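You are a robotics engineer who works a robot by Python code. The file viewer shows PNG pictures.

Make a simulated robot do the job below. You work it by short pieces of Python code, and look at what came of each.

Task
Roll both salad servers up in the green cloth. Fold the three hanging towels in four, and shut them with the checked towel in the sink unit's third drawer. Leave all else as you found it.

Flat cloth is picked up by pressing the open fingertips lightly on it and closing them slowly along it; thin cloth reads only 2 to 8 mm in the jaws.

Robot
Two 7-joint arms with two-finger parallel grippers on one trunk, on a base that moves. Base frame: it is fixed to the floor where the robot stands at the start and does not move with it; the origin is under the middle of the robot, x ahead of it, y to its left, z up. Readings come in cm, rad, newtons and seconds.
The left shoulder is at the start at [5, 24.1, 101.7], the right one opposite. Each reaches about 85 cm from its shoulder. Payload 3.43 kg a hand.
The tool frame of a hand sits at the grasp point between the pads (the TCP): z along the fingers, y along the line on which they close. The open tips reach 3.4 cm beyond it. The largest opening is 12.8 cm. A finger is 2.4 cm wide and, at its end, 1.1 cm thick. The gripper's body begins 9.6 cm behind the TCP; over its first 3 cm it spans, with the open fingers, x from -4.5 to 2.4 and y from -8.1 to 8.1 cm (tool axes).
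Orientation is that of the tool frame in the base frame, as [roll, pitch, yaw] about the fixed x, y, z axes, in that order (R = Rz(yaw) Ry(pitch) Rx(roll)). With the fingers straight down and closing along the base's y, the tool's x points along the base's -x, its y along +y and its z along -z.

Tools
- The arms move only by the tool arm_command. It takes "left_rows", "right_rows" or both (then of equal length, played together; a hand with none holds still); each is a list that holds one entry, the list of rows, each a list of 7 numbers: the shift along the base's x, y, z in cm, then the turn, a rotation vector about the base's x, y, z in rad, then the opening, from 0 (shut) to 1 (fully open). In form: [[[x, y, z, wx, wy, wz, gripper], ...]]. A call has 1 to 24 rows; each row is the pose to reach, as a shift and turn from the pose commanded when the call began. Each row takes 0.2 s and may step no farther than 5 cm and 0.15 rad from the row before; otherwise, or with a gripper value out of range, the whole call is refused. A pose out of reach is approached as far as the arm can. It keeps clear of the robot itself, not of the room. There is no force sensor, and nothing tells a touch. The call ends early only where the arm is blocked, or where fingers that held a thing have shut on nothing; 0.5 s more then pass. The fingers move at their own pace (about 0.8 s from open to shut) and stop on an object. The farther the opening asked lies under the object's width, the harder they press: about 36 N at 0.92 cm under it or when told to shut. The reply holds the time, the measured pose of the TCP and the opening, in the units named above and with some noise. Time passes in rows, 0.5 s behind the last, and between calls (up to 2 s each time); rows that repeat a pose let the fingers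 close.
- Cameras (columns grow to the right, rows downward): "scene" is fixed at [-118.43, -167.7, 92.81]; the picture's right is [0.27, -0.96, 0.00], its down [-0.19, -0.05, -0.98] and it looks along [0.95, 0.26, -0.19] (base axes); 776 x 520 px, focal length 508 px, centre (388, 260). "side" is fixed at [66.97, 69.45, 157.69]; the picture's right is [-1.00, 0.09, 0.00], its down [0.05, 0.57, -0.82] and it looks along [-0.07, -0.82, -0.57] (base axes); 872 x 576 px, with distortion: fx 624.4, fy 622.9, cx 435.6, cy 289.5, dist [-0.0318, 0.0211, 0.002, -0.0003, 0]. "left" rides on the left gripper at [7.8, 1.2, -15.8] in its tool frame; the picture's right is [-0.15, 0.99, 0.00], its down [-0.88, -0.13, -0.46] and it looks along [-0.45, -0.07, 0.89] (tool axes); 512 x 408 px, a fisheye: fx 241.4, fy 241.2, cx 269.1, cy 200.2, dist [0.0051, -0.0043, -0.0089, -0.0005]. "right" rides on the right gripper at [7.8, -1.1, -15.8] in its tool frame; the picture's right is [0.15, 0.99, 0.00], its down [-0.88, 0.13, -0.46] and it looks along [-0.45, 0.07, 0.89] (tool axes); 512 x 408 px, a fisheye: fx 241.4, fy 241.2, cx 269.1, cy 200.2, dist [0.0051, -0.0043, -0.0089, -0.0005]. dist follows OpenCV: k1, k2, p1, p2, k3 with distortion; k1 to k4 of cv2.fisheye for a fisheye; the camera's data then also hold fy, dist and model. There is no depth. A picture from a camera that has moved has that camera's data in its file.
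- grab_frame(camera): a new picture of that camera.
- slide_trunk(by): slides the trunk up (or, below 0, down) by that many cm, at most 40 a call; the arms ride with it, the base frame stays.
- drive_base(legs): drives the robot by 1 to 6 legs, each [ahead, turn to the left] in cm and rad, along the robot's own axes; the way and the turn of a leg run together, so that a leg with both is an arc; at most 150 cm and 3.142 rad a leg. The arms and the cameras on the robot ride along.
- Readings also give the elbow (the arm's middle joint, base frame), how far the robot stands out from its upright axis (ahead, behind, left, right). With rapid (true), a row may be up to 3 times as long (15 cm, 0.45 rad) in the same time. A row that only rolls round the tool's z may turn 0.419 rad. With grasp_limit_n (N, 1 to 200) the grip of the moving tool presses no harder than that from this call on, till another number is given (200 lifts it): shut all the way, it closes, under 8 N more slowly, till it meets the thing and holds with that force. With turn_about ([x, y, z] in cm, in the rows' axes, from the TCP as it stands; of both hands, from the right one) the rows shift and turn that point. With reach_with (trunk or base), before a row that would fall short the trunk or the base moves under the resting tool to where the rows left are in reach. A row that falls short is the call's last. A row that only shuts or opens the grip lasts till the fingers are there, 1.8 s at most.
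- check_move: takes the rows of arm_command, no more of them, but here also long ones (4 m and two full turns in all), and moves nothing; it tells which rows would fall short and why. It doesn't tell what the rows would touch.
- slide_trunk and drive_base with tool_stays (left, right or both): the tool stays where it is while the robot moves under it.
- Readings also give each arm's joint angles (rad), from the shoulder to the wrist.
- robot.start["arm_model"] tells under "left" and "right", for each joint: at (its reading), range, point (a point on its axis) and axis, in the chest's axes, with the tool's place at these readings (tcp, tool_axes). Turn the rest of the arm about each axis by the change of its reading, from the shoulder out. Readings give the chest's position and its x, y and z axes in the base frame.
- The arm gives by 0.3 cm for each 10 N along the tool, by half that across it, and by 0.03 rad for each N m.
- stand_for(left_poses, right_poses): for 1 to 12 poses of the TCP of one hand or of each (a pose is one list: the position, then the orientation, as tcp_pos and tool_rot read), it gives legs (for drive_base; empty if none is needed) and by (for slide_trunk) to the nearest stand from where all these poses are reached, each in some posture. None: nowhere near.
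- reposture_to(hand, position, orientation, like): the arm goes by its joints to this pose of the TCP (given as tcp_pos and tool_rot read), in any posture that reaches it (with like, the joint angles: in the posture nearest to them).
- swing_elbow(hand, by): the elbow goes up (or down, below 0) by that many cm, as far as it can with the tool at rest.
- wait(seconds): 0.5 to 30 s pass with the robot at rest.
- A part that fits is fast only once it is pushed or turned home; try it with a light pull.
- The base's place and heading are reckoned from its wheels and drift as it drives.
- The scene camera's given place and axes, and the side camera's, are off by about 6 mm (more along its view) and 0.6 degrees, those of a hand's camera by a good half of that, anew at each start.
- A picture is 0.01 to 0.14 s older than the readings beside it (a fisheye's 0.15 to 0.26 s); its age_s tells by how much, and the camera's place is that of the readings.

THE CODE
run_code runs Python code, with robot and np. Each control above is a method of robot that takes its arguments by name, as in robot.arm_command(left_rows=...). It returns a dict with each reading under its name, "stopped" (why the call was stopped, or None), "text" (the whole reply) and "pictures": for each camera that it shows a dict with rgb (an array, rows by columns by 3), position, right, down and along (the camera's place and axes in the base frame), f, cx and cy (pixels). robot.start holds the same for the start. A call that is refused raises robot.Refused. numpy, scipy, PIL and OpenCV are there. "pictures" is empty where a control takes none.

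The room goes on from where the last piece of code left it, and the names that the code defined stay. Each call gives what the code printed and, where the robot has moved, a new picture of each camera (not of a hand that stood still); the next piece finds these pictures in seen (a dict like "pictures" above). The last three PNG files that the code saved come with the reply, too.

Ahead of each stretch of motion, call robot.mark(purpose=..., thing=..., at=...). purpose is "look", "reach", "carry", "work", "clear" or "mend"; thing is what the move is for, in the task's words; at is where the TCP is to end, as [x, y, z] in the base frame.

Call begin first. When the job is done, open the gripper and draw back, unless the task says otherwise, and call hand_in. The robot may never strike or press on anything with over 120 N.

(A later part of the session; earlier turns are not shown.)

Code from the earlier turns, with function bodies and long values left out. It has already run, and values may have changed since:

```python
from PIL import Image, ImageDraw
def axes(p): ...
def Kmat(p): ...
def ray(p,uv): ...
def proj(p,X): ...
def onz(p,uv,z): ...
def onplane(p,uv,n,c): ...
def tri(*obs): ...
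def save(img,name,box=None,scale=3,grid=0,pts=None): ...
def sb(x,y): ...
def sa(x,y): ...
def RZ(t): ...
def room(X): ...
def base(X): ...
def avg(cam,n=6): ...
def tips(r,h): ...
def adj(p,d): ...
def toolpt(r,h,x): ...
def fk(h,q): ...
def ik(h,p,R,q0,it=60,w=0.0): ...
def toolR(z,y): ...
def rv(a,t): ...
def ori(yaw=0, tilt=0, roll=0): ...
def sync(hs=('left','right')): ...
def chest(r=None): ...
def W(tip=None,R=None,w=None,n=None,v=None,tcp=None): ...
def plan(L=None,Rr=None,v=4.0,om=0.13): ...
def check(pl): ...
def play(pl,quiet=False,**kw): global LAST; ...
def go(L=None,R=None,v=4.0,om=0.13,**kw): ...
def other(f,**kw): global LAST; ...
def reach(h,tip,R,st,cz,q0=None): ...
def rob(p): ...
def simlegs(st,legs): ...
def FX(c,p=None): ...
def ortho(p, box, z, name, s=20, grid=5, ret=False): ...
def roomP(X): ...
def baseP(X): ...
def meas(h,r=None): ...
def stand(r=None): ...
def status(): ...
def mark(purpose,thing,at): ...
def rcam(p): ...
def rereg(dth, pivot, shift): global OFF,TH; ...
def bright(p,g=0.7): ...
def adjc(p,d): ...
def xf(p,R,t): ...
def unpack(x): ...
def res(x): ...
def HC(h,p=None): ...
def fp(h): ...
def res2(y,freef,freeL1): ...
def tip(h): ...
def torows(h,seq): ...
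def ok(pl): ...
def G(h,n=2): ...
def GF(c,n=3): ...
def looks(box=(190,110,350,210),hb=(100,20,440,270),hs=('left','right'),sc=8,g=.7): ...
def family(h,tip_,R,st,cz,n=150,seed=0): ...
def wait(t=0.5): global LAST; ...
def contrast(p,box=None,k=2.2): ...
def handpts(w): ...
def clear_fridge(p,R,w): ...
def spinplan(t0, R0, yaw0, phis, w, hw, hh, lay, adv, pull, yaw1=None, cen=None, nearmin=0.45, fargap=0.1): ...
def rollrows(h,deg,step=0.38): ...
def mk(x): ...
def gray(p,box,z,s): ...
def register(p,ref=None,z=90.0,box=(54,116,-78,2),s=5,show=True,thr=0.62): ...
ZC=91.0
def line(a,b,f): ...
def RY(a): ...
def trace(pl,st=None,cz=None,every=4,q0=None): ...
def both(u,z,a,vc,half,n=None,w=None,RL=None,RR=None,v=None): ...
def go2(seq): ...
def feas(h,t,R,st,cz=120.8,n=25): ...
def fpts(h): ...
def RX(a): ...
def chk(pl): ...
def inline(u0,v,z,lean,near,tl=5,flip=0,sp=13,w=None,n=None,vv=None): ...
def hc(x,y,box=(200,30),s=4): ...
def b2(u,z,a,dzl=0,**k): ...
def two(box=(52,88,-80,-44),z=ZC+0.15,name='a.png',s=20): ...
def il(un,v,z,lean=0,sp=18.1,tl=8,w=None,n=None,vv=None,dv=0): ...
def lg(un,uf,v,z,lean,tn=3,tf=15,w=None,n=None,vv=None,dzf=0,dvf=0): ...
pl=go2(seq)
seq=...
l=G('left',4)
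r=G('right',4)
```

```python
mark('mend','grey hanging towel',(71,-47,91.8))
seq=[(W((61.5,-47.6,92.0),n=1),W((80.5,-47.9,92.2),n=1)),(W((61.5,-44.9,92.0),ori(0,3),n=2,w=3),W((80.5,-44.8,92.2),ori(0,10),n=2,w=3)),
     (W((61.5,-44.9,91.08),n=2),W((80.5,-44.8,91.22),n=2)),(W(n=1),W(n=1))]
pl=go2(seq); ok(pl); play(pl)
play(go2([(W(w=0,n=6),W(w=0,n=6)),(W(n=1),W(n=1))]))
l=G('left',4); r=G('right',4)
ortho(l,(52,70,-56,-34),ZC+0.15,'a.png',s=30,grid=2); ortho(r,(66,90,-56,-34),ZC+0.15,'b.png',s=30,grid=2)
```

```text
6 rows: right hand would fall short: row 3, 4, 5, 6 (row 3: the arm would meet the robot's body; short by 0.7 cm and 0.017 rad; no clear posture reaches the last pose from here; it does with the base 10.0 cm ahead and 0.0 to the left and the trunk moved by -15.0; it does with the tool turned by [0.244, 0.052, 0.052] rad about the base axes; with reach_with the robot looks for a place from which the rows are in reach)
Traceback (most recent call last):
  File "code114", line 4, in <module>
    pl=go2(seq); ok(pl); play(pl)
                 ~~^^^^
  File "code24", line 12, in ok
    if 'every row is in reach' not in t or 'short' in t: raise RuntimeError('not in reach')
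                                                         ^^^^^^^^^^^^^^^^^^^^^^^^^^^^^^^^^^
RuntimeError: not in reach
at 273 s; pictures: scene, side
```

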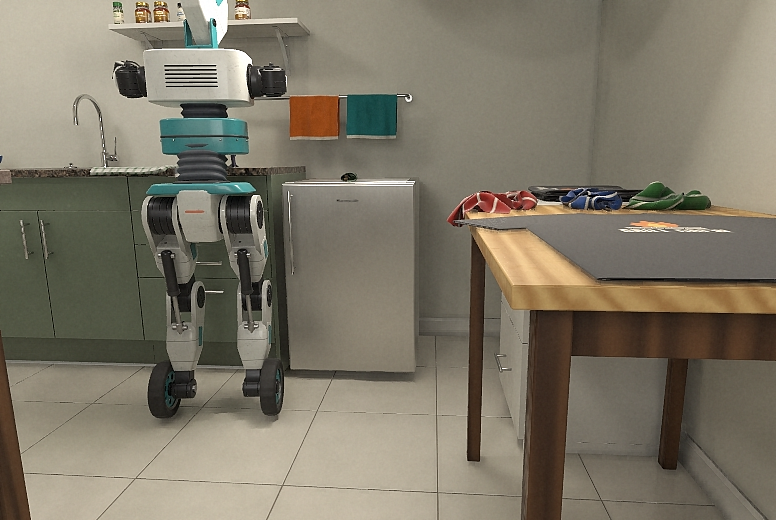

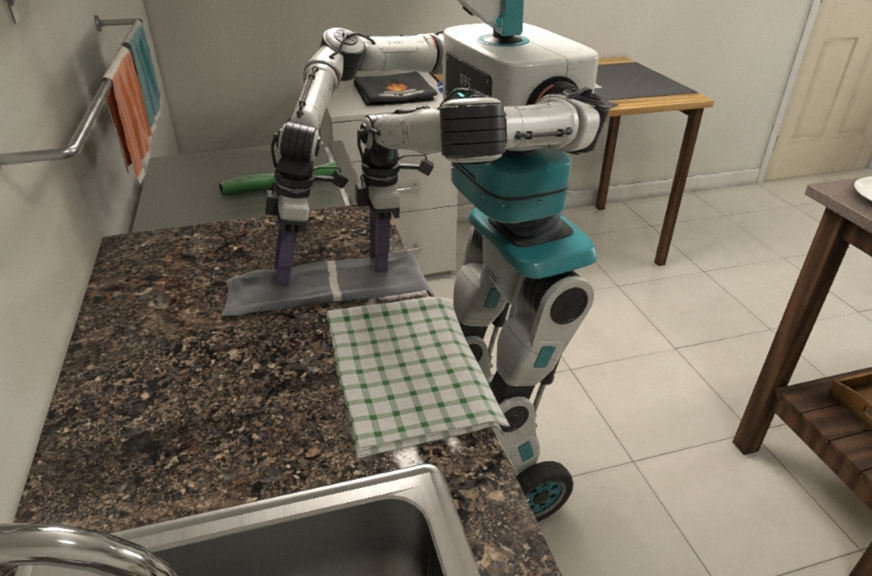

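```python
seq=[(W((61,-47.6,92.0),n=1),W((80.5,-47.9,92.2),n=1)),(W((59.5,-45.1,92.0),ori(0,8),n=2,w=3),W((81,-45.3,92.4),ori(0,18),n=2,w=3)),
     (W((59.5,-45.1,91.15),n=2),W((81,-45.3,91.36),n=2)),(W(n=1),W(n=1))]
pl=go2(seq); ok(pl); play(pl)
play(go2([(W(w=0,n=6),W(w=0,n=6)),(W(n=1),W(n=1))]))
l=G('left',4); r=G('right',4)
ortho(l,(52,70,-56,-34),ZC+0.15,'a.png',s=30,grid=2); ortho(r,(66,90,-56,-34),ZC+0.15,'b.png',s=30,grid=2)
```

```text
6 rows: every row is in reach
left tip [ 59.47 -45.11  91.37] err [-0.03 -0.02  0.22] rot err [0.004, -0.0, 0.002] w 3.0 q [ 1.87  0.67 -1.99  2.27  1.46 -1.23  1.47] elbow [ 49. -17. 128.]
right tip [ 81.01 -45.29  91.57] err [ 0.01 -0.    0.21] rot err [0.003, 0.0, 0.006] w 3.05 q [ 1.74 -0.29 -2.04  0.9   1.72 -1.18  1.31] elbow [ 61. -72. 125.]
t 273.9 stand [25.619, -62.76, 0.125] chest z 120.83 out [59.0, 28.0, 49.0, 30.0] stopped None
left tip [ 59.48 -45.18  91.38] err [-0.02 -0.08  0.23] rot err [0.0, -0.001, 0.0] w 0.0 q [ 1.87  0.67 -1.99  2.27  1.46 -1.23  1.47] elbow [ 49. -17. 128.]
right tip [ 80.94 -45.32  91.57] err [-0.06 -0.03  0.21] rot err [0.002, 0.0, 0.006] w 0.19 q [ 1.74 -0.29 -2.04  0.91  1.72 -1.18  1.31] elbow [ 61. -72. 125.]
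t 282.1 stand [25.619, -62.76, 0.125] chest z 120.8 out [58.0, 28.0, 49.0, 30.0] stopped None
at 282 s; pictures: scene, right, left, side, a.png, b.png
```

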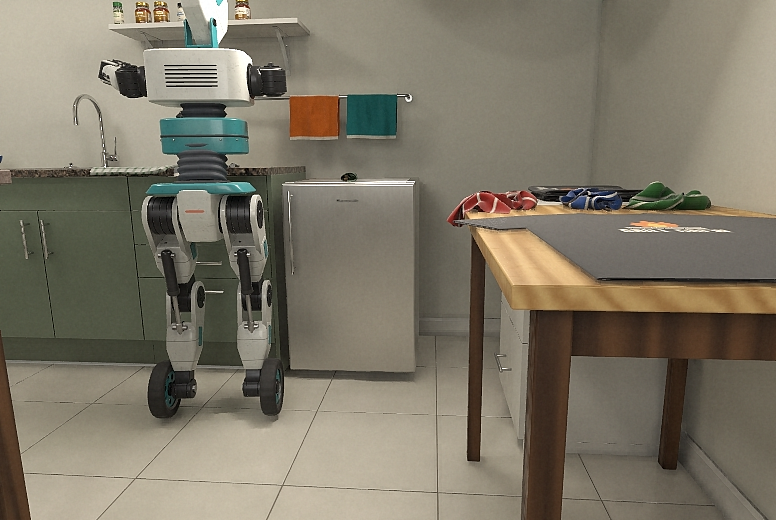

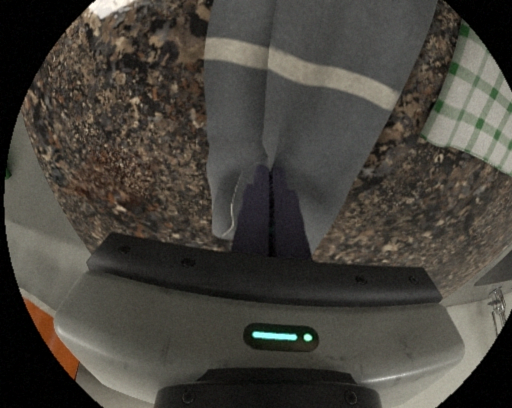

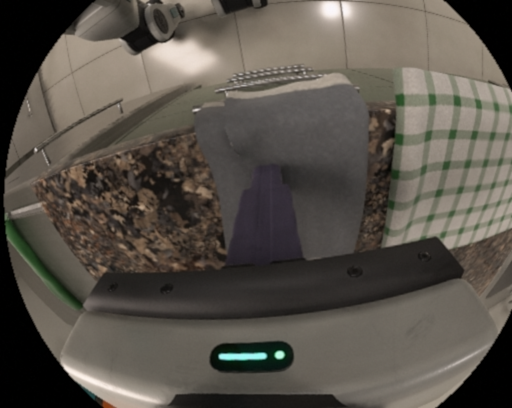

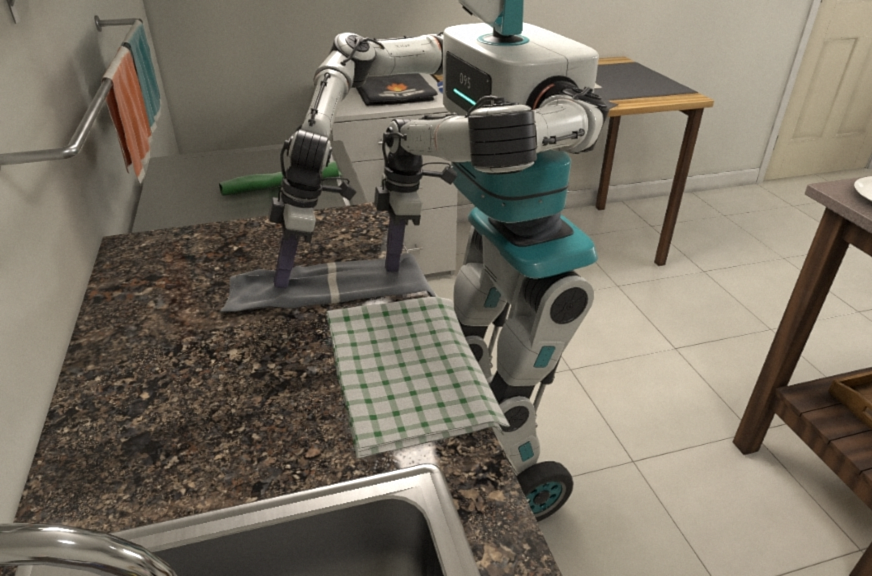

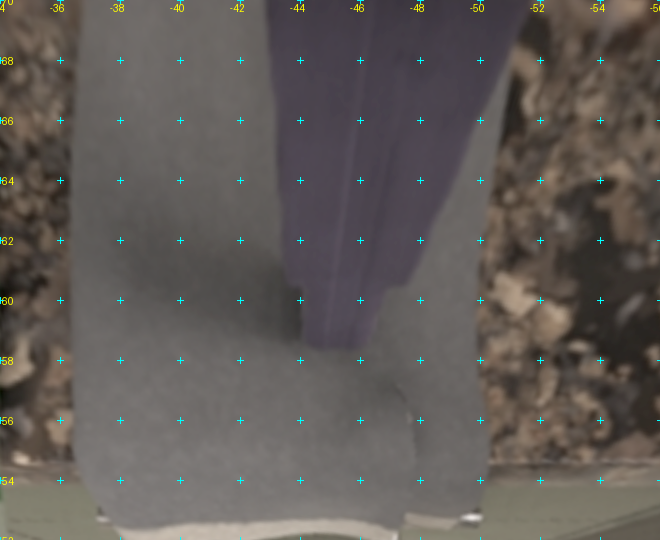

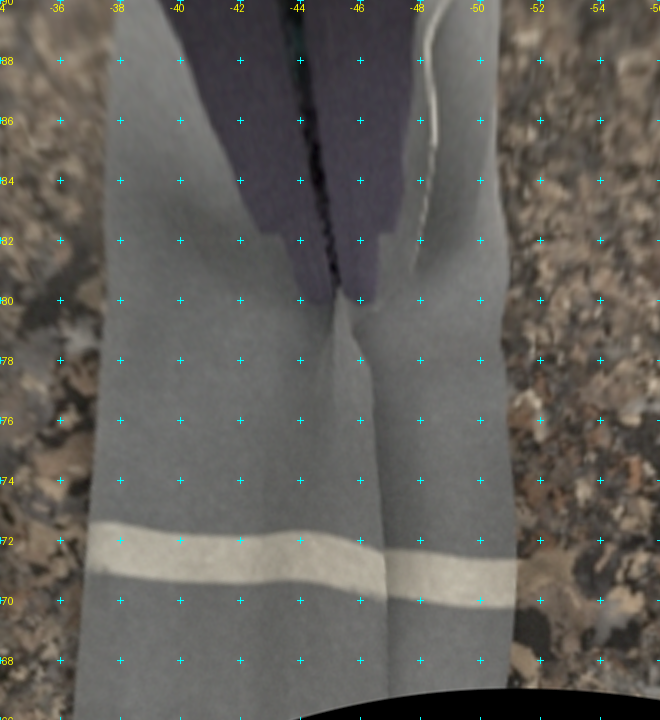

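```python
seq=[(W((59.5,-44.8,92.1),n=1),None),(W((60,-43.0,92.1),ori(0,6),n=3,w=3.6),None),(W((60,-43.0,91.0),n=2),None),(W(n=1),None)]
pl=go2(seq); ok(pl); play(pl)
play(go2([(W(w=0,n=7),None),(W(n=1),None)]))
l=G('left',4); r=G('right',4)
ortho(l,(52,70,-56,-34),ZC+0.15,'a.png',s=30,grid=2); ortho(r,(66,90,-56,-34),ZC+0.15,'b.png',s=30,grid=2)
```

```text
7 rows: every row is in reach
left tip [ 60.02 -43.01  91.32] err [0.   0.   0.32] rot err [-0.004, -0.005, 0.001] w 3.62 q [ 1.88  0.74 -2.01  2.24  1.5  -1.22  1.35] elbow [ 48. -16. 127.]
right tip [ 80.99 -45.3   91.58] err [-0.01 -0.01  0.22] rot err [0.002, 0.0, 0.006] w 0.19 q [ 1.74 -0.29 -2.04  0.9   1.72 -1.18  1.31] elbow [ 61. -72. 125.]
t 283.8 stand [25.619, -62.76, 0.125] chest z 120.86 out [58.0, 28.0, 50.0, 30.0] stopped None
left tip [ 60.04 -43.02  91.35] err [ 0.02 -0.01  0.35] rot err [-0.002, -0.007, 0.001] w 0.22 q [ 1.88  0.74 -2.01  2.24  1.5  -1.23  1.35] elbow [ 48. -16. 127.]
right tip [ 80.99 -45.3   91.57] err [-0.01 -0.01  0.21] rot err [0.002, 0.0, 0.006] w 0.19 q [ 1.74 -0.29 -2.04  0.91  1.72 -1.18  1.31] elbow [ 61. -72. 125.]
t 287.5 stand [25.619, -62.76, 0.125] chest z 120.85 out [58.0, 28.0, 50.0, 30.0] stopped None
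at 288 s; pictures: scene, left, side, a.png, b.png
```

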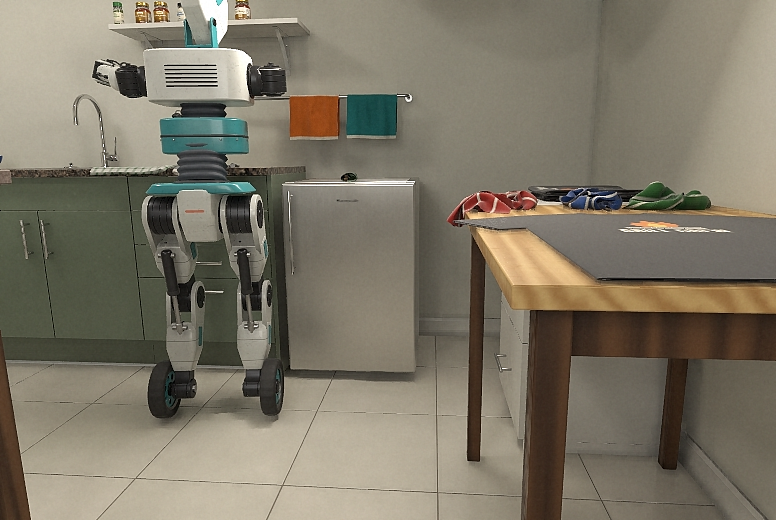

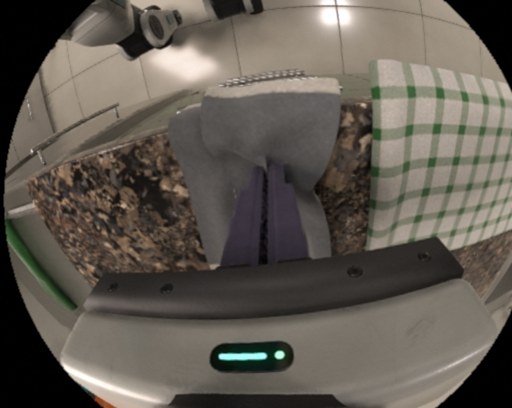

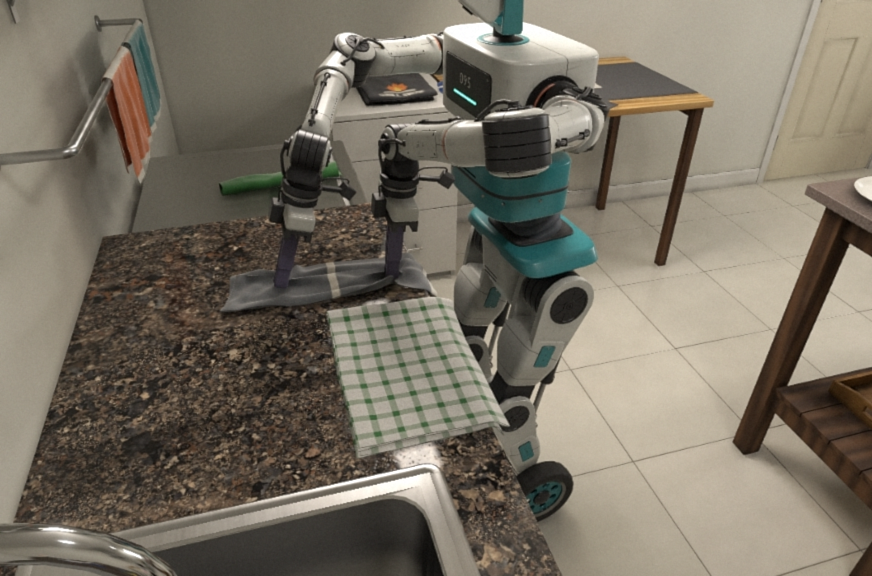

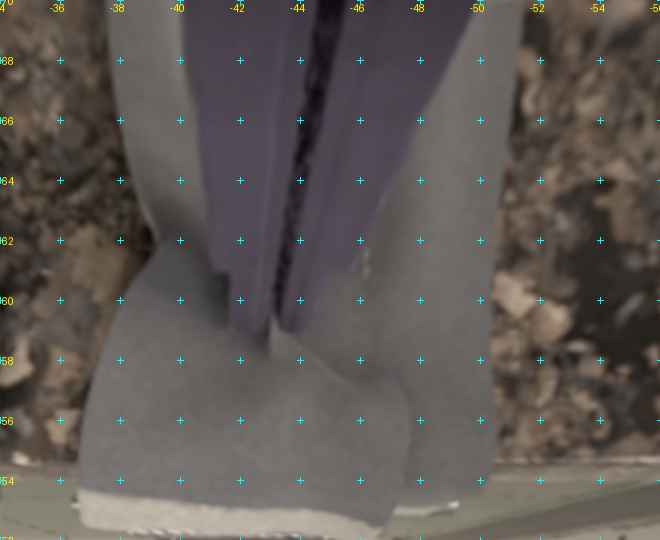

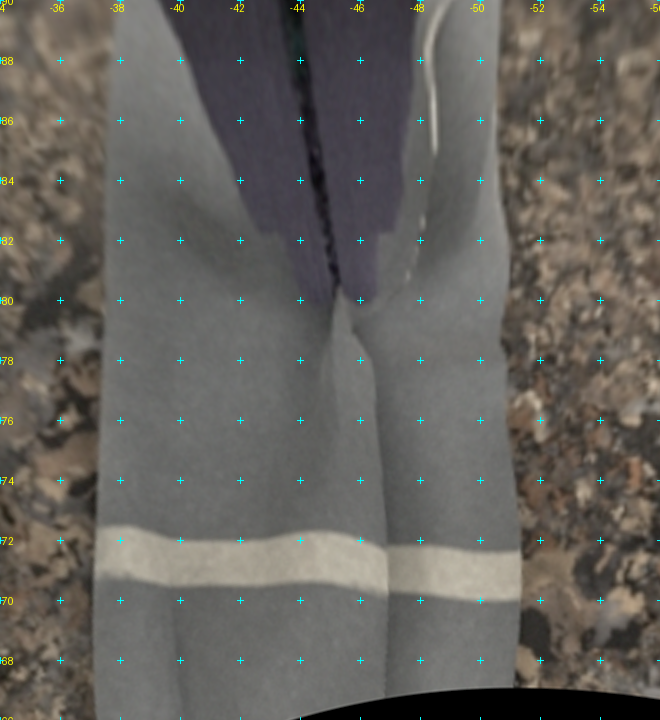

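```python
seq=[(W((60,-43.2,92.0),n=1),W((81,-45.5,92.2),n=1)),(W((60,-46.0,92.0),n=4),W((81,-48.0,92.2),n=4)),(W(n=1),W(n=1))]
pl=go2(seq); ok(pl); play(pl)
l=G('left',4); r=G('right',4)
ortho(l,(52,70,-56,-34),ZC+0.15,'a.png',s=30,grid=2); ortho(r,(66,90,-56,-34),ZC+0.15,'b.png',s=30,grid=2)
```

```text
6 rows: every row is in reach
left tip [ 59.99 -46.02  92.06] err [-0.02 -0.01  0.06] rot err [-0.004, -0.003, -0.0] w 0.22 q [ 1.87  0.64 -1.96  2.22  1.53 -1.24  1.43] elbow [ 50. -18. 128.]
right tip [ 80.97 -47.99  92.19] err [-0.02 -0.   -0.  ] rot err [0.002, 0.002, 0.006] w 0.19 q [ 1.78 -0.18 -2.03  1.06  1.69 -1.17  1.36] elbow [ 62. -75. 126.]
t 289.1 stand [25.619, -62.76, 0.125] chest z 120.84 out [58.0, 28.0, 48.0, 30.0] stopped None
at 289 s; pictures: scene, right, left, side, a.png, b.png
```

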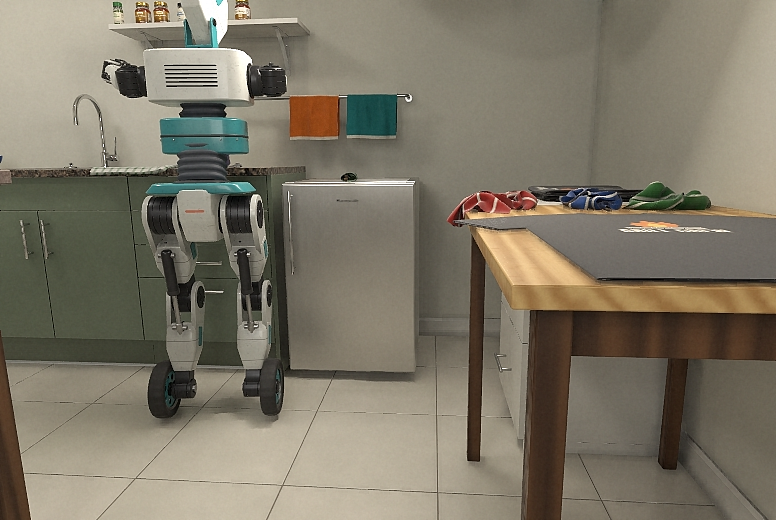

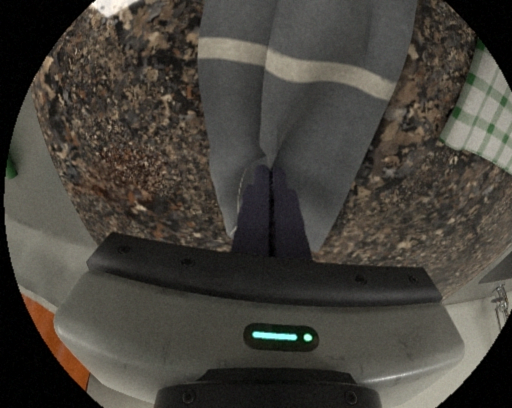

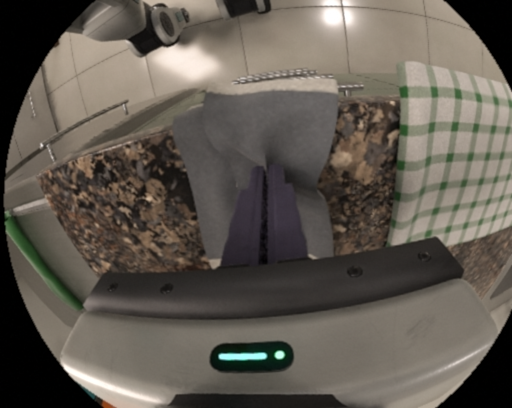

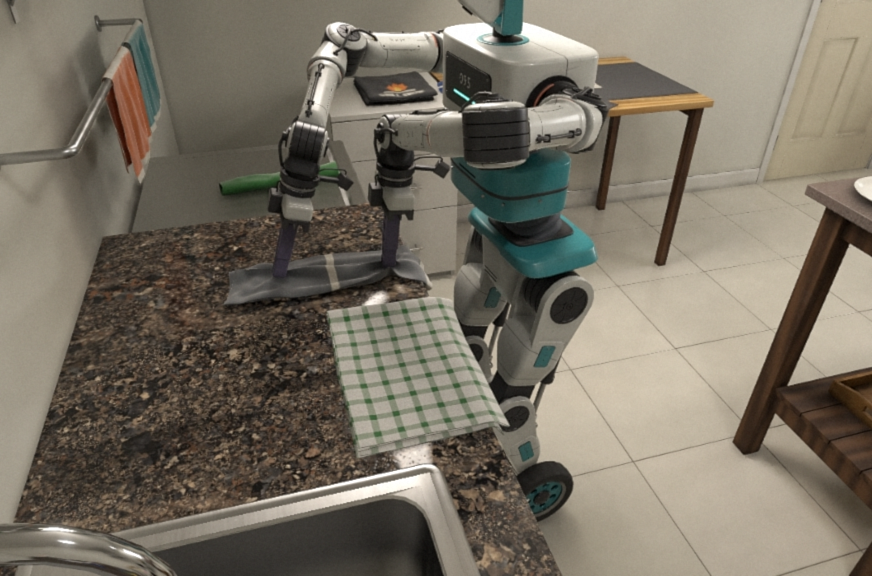

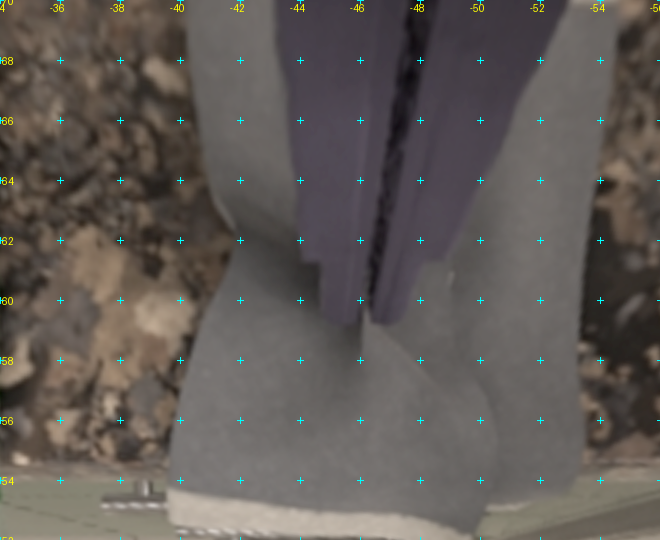

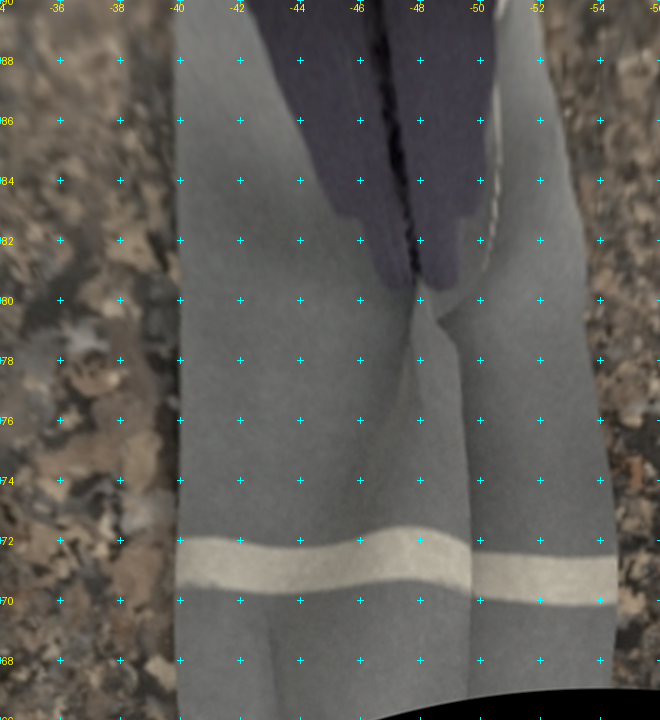

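```python
seq=[(W((60,-43,96),RX(4)@ori(0,6),n=2),W((81,-44,97),RX(12)@ori(0,17),n=2)),(W((60,-39,99),RX(8)@ori(0,6),n=3),W((81,-39,100.8),RX(24)@ori(0,16),n=3)),
     (W((60,-35.5,99.5),RX(12)@ori(0,6),n=3),W((81,-35,101.3),RX(33)@ori(0,16),n=3)),(W(n=1),W(n=1))]
pl=go2(seq); ok(pl); play(pl)
two(box=(46,96,-60,-28),s=16)
save(bright(GF('side'),.7),'c.png',(200,190,450,330),6,10)
```

```text
9 rows: every row is in reach
left tip [ 60.01 -35.47  99.51] err [0.01 0.04 0.01] rot err [-0.001, -0.001, 0.001] w 0.22 q [ 2.09  0.82 -1.96  2.23  1.68 -1.52  1.2 ] elbow [ 44. -14. 131.]
right tip [ 80.99 -35.02 101.3 ] err [ 0.   -0.03 -0.  ] rot err [0.003, 0.004, 0.002] w 0.17 q [ 1.76 -0.1  -1.79  1.07  1.72 -0.83  1.4 ] elbow [ 63. -77. 126.]
t 291.4 stand [25.619, -62.76, 0.125] chest z 120.79 out [60.0, 28.0, 52.0, 30.0] stopped None
at 292 s; pictures: scene, right, left, side, a.png, c.png
```

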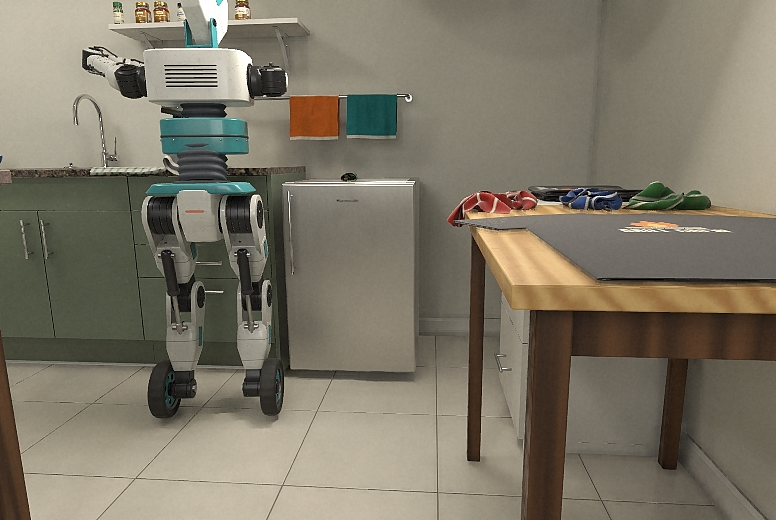

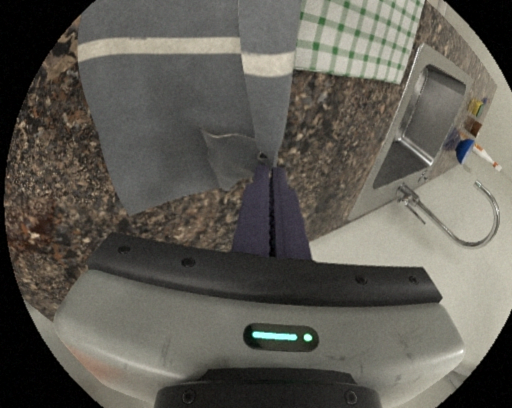

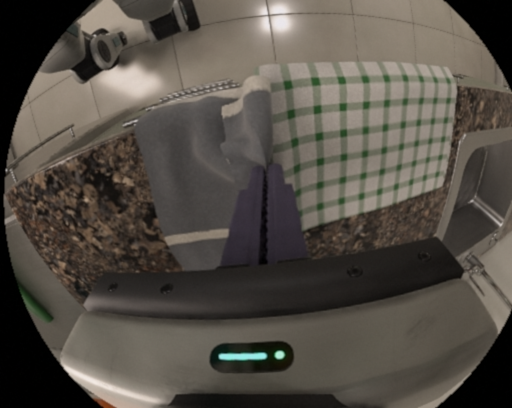

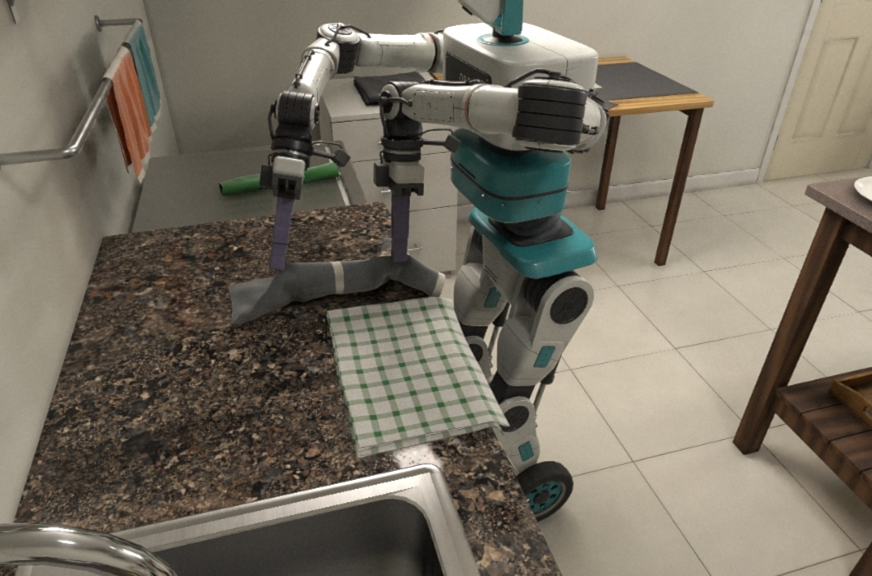

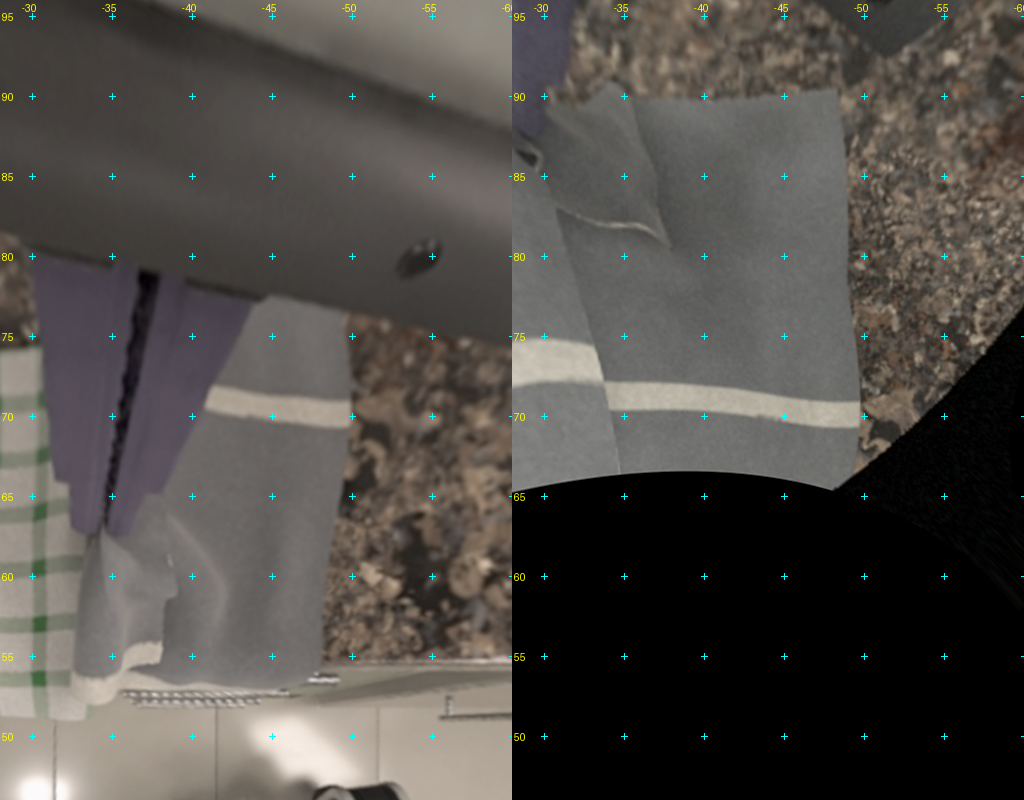

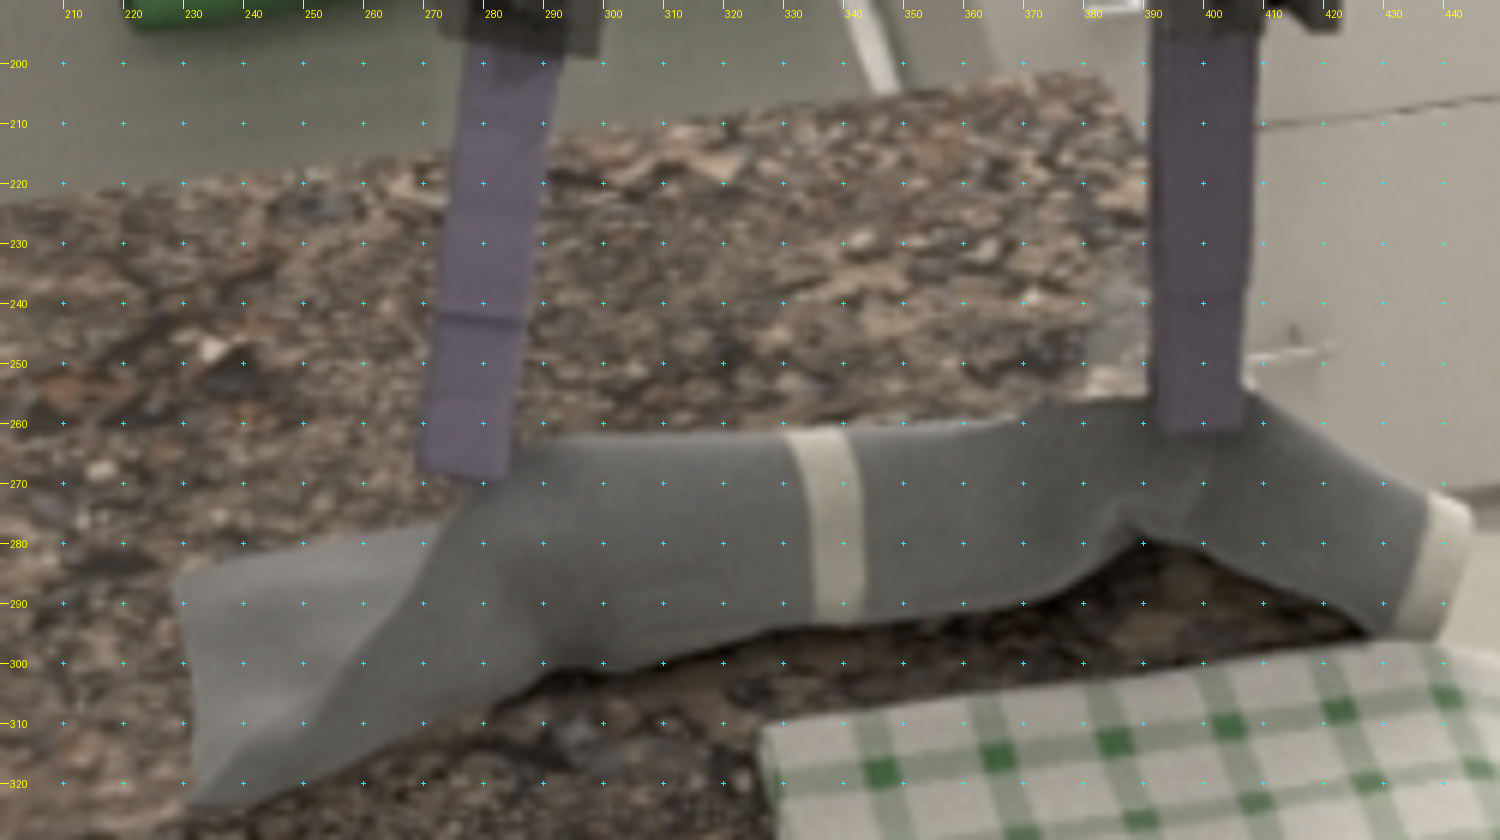

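```python
mark('mend','grey hanging towel',(70,-53.5,93))
def gp(v,z,ln,lf,n,dv=0,dz=1.8,tf=16,w=None): return W((60,v,z),RX(ln)@ori(0,6),n=n,w=w),W((81,v+dv,z+dz),RX(lf)@ori(0,tf),n=n,w=w)
seq=[gp(-42,112,8,22,4),gp(-56,116,-8,0,4,tf=14),gp(-73,115,-28,-20,5,tf=12)]
rest=[gp(-73,111.5,-28,-20,2,tf=12),gp(-55,93.5,-22,0,7,dv=2,dz=0,tf=12)]
pl=go2(seq+rest); check(pl); trace(pl,every=3)
```

```text
23 rows: every row is in reach
left
  2 [ 60.  -40.4 108.9] [ 2.24  0.71 -1.78  2.11  1.96 -1.63  1.2 ] e 0.0 elb [ 45. -17. 136.] m 0.37
  5 [ 60. -49. 114.] [ 2.27  0.56 -1.66  1.96  2.13 -1.58  1.26] e 0.0 elb [ 47. -21. 138.] m 0.42
  8 [ 60.  -59.4 115.8] [ 2.24  0.41 -1.58  1.86  2.18 -1.41  1.36] e 0.0 elb [ 49. -25. 139.] m 0.6
  11 [ 60.  -69.6 115.2] [ 2.18  0.26 -1.56  1.82  2.12 -1.16  1.48] e 0.0 elb [ 52. -29. 138.] m 0.66
  14 [ 60.  -73.  111.5] [ 2.12  0.2  -1.62  1.86  2.02 -0.99  1.55] e 0.0 elb [ 53. -31. 137.] m 0.61
  17 [ 60.  -66.2 104.8] [ 2.05  0.38 -1.75  2.06  1.89 -0.92  1.53] e 0.0 elb [ 53. -25. 134.] m 0.45
  20 [ 60.  -59.5  98. ] [ 1.97  0.55 -1.91  2.19  1.72 -0.86  1.48] e 0.0 elb [ 51. -21. 131.] m 0.32
  22 [ 60.  -55.   93.5] [ 1.92  0.66 -2.03  2.23  1.61 -0.82  1.41] e 0.0 elb [ 50. -18. 129.] m 0.28
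right
  2 [ 81.  -40.2 110.7] [ 1.95 -0.06 -1.71  1.05  1.84 -1.13  1.31] e 0.0 elb [ 62. -79. 132.] m 0.34
  5 [ 81.  -49.  115.8] [ 2.08 -0.02 -1.71  0.99  1.92 -1.45  1.17] e 0.0 elb [ 60. -80. 136.] m 0.38
  8 [ 81.  -59.4 117.6] [ 2.16  0.06 -1.78  1.03  1.91 -1.68  1.04] e 0.0 elb [ 59. -83. 138.] m 0.32
  11 [ 81.  -69.6 117. ] [ 2.2   0.21 -1.87  1.2   1.86 -1.79  0.97] e 0.0 elb [ 59. -87. 138.] m 0.22
  14 [ 81.  -73.  113.3] [ 2.17  0.28 -1.92  1.34  1.81 -1.76  1.01] e 0.0 elb [ 60. -90. 137.] m 0.25
  17 [ 81.  -65.5 105.9] [ 2.03  0.19 -1.91  1.32  1.79 -1.58  1.15] e 0.0 elb [ 62. -86. 134.] m 0.43
  20 [ 81.  -58.   98.4] [ 1.88  0.07 -1.91  1.25  1.74 -1.39  1.24] e 0.0 elb [ 63. -83. 130.] m 0.47
  22 [ 81.  -53.   93.5] [ 1.77 -0.02 -1.92  1.15  1.7  -1.27  1.27] e 0.0 elb [ 64. -80. 126.] m 0.38
at 292 s; pictures: scene, side
```

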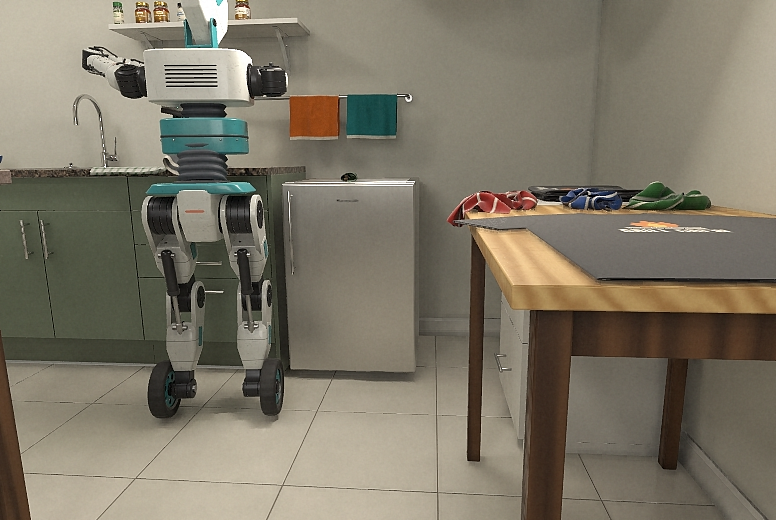

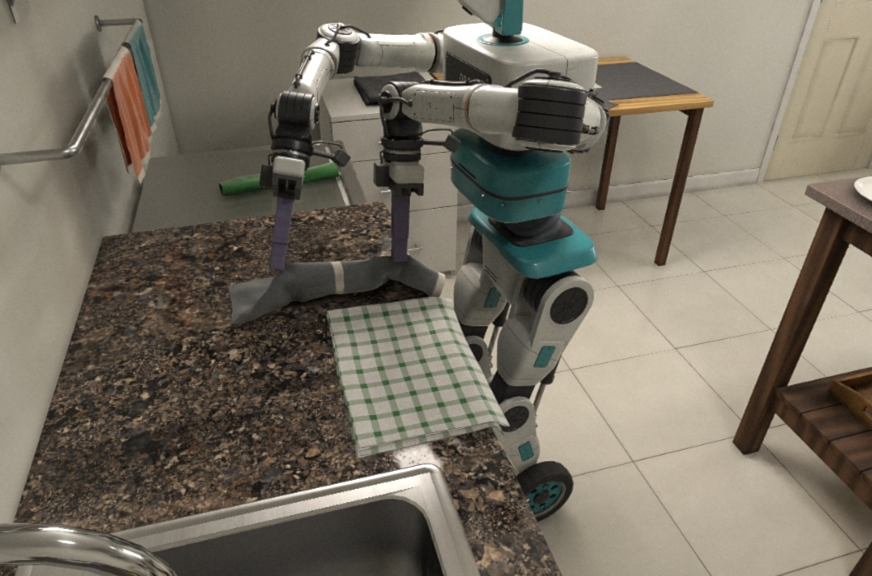

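```python
seq=[gp(-42,112,8,22,4),gp(-55,117,-8,0,4,tf=14),gp(-71,117,-26,-18,5,tf=12),(W(n=1),W(n=1))]
pl=go2(seq); ok(pl); play(pl)
```

```text
14 rows: every row is in reach
left tip [ 59.97 -70.96 117.09] err [-0.05  0.03  0.09] rot err [0.005, -0.004, 0.004] w 0.22 q [ 2.2   0.23 -1.54  1.77  2.15 -1.15  1.47] elbow [ 51. -30. 139.]
right tip [ 80.97 -70.99 118.73] err [-0.03  0.01 -0.06] rot err [0.001, 0.002, 0.003] w 0.19 q [ 2.23  0.21 -1.89  1.16  1.87 -1.83  0.92] elbow [ 59. -87. 139.]
t 294.8 stand [25.621, -62.75, 0.125] chest z 120.82 out [56.0, 28.0, 34.0, 36.0] stopped None
at 295 s; pictures: scene, right, left, side
```

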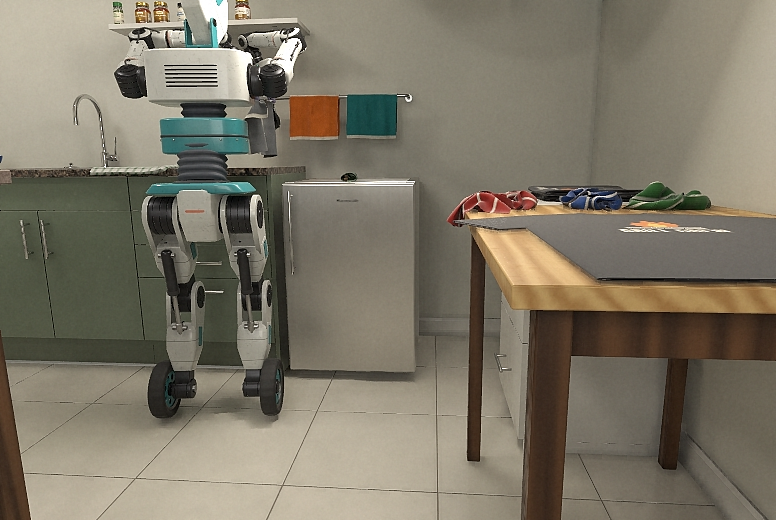

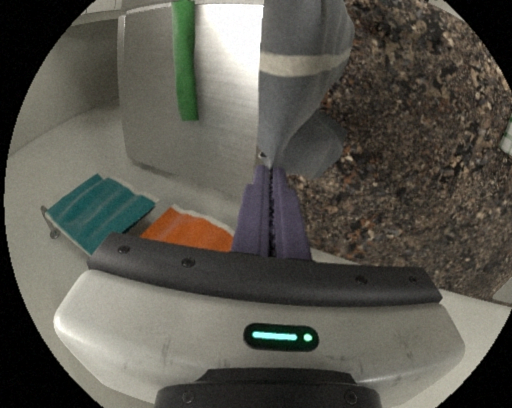

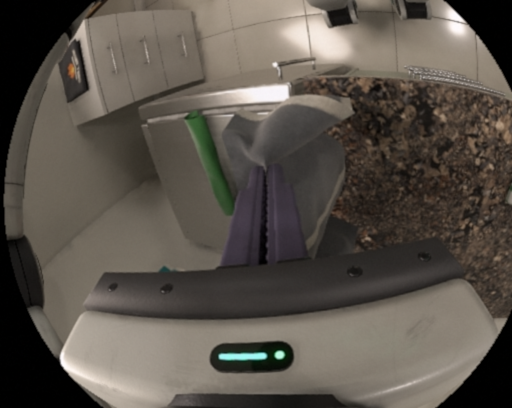

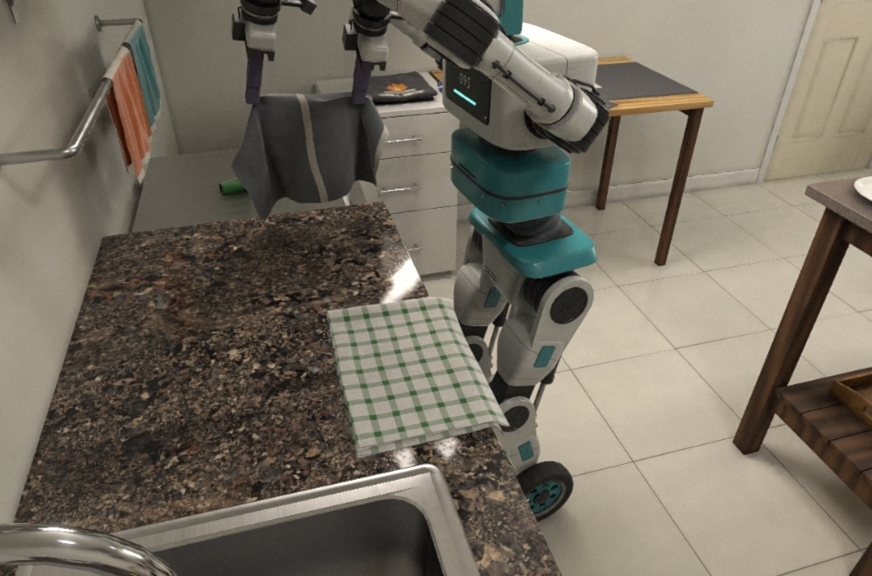

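```python
sd=GF('side',3); sc_=GF('scene',3)
save(bright(sd,.7),'a.png',(200,50,430,250),6,10)
save(bright(sc_,.7),'b.png',(230,90,310,180),10,10)
o=Image.new('RGB',(1600,800))
o.paste(Image.fromarray(bright(G('left'),.7)['rgb']).crop((160,30,360,230)).resize((800,800),Image.BICUBIC),(0,0))
o.paste(Image.fromarray(bright(G('right'),.7)['rgb']).crop((160,0,360,200)).resize((800,800),Image.BICUBIC),(800,0)); o.save('c.png')
```

```text
at 300 s; pictures: a.png, b.png, c.png
```

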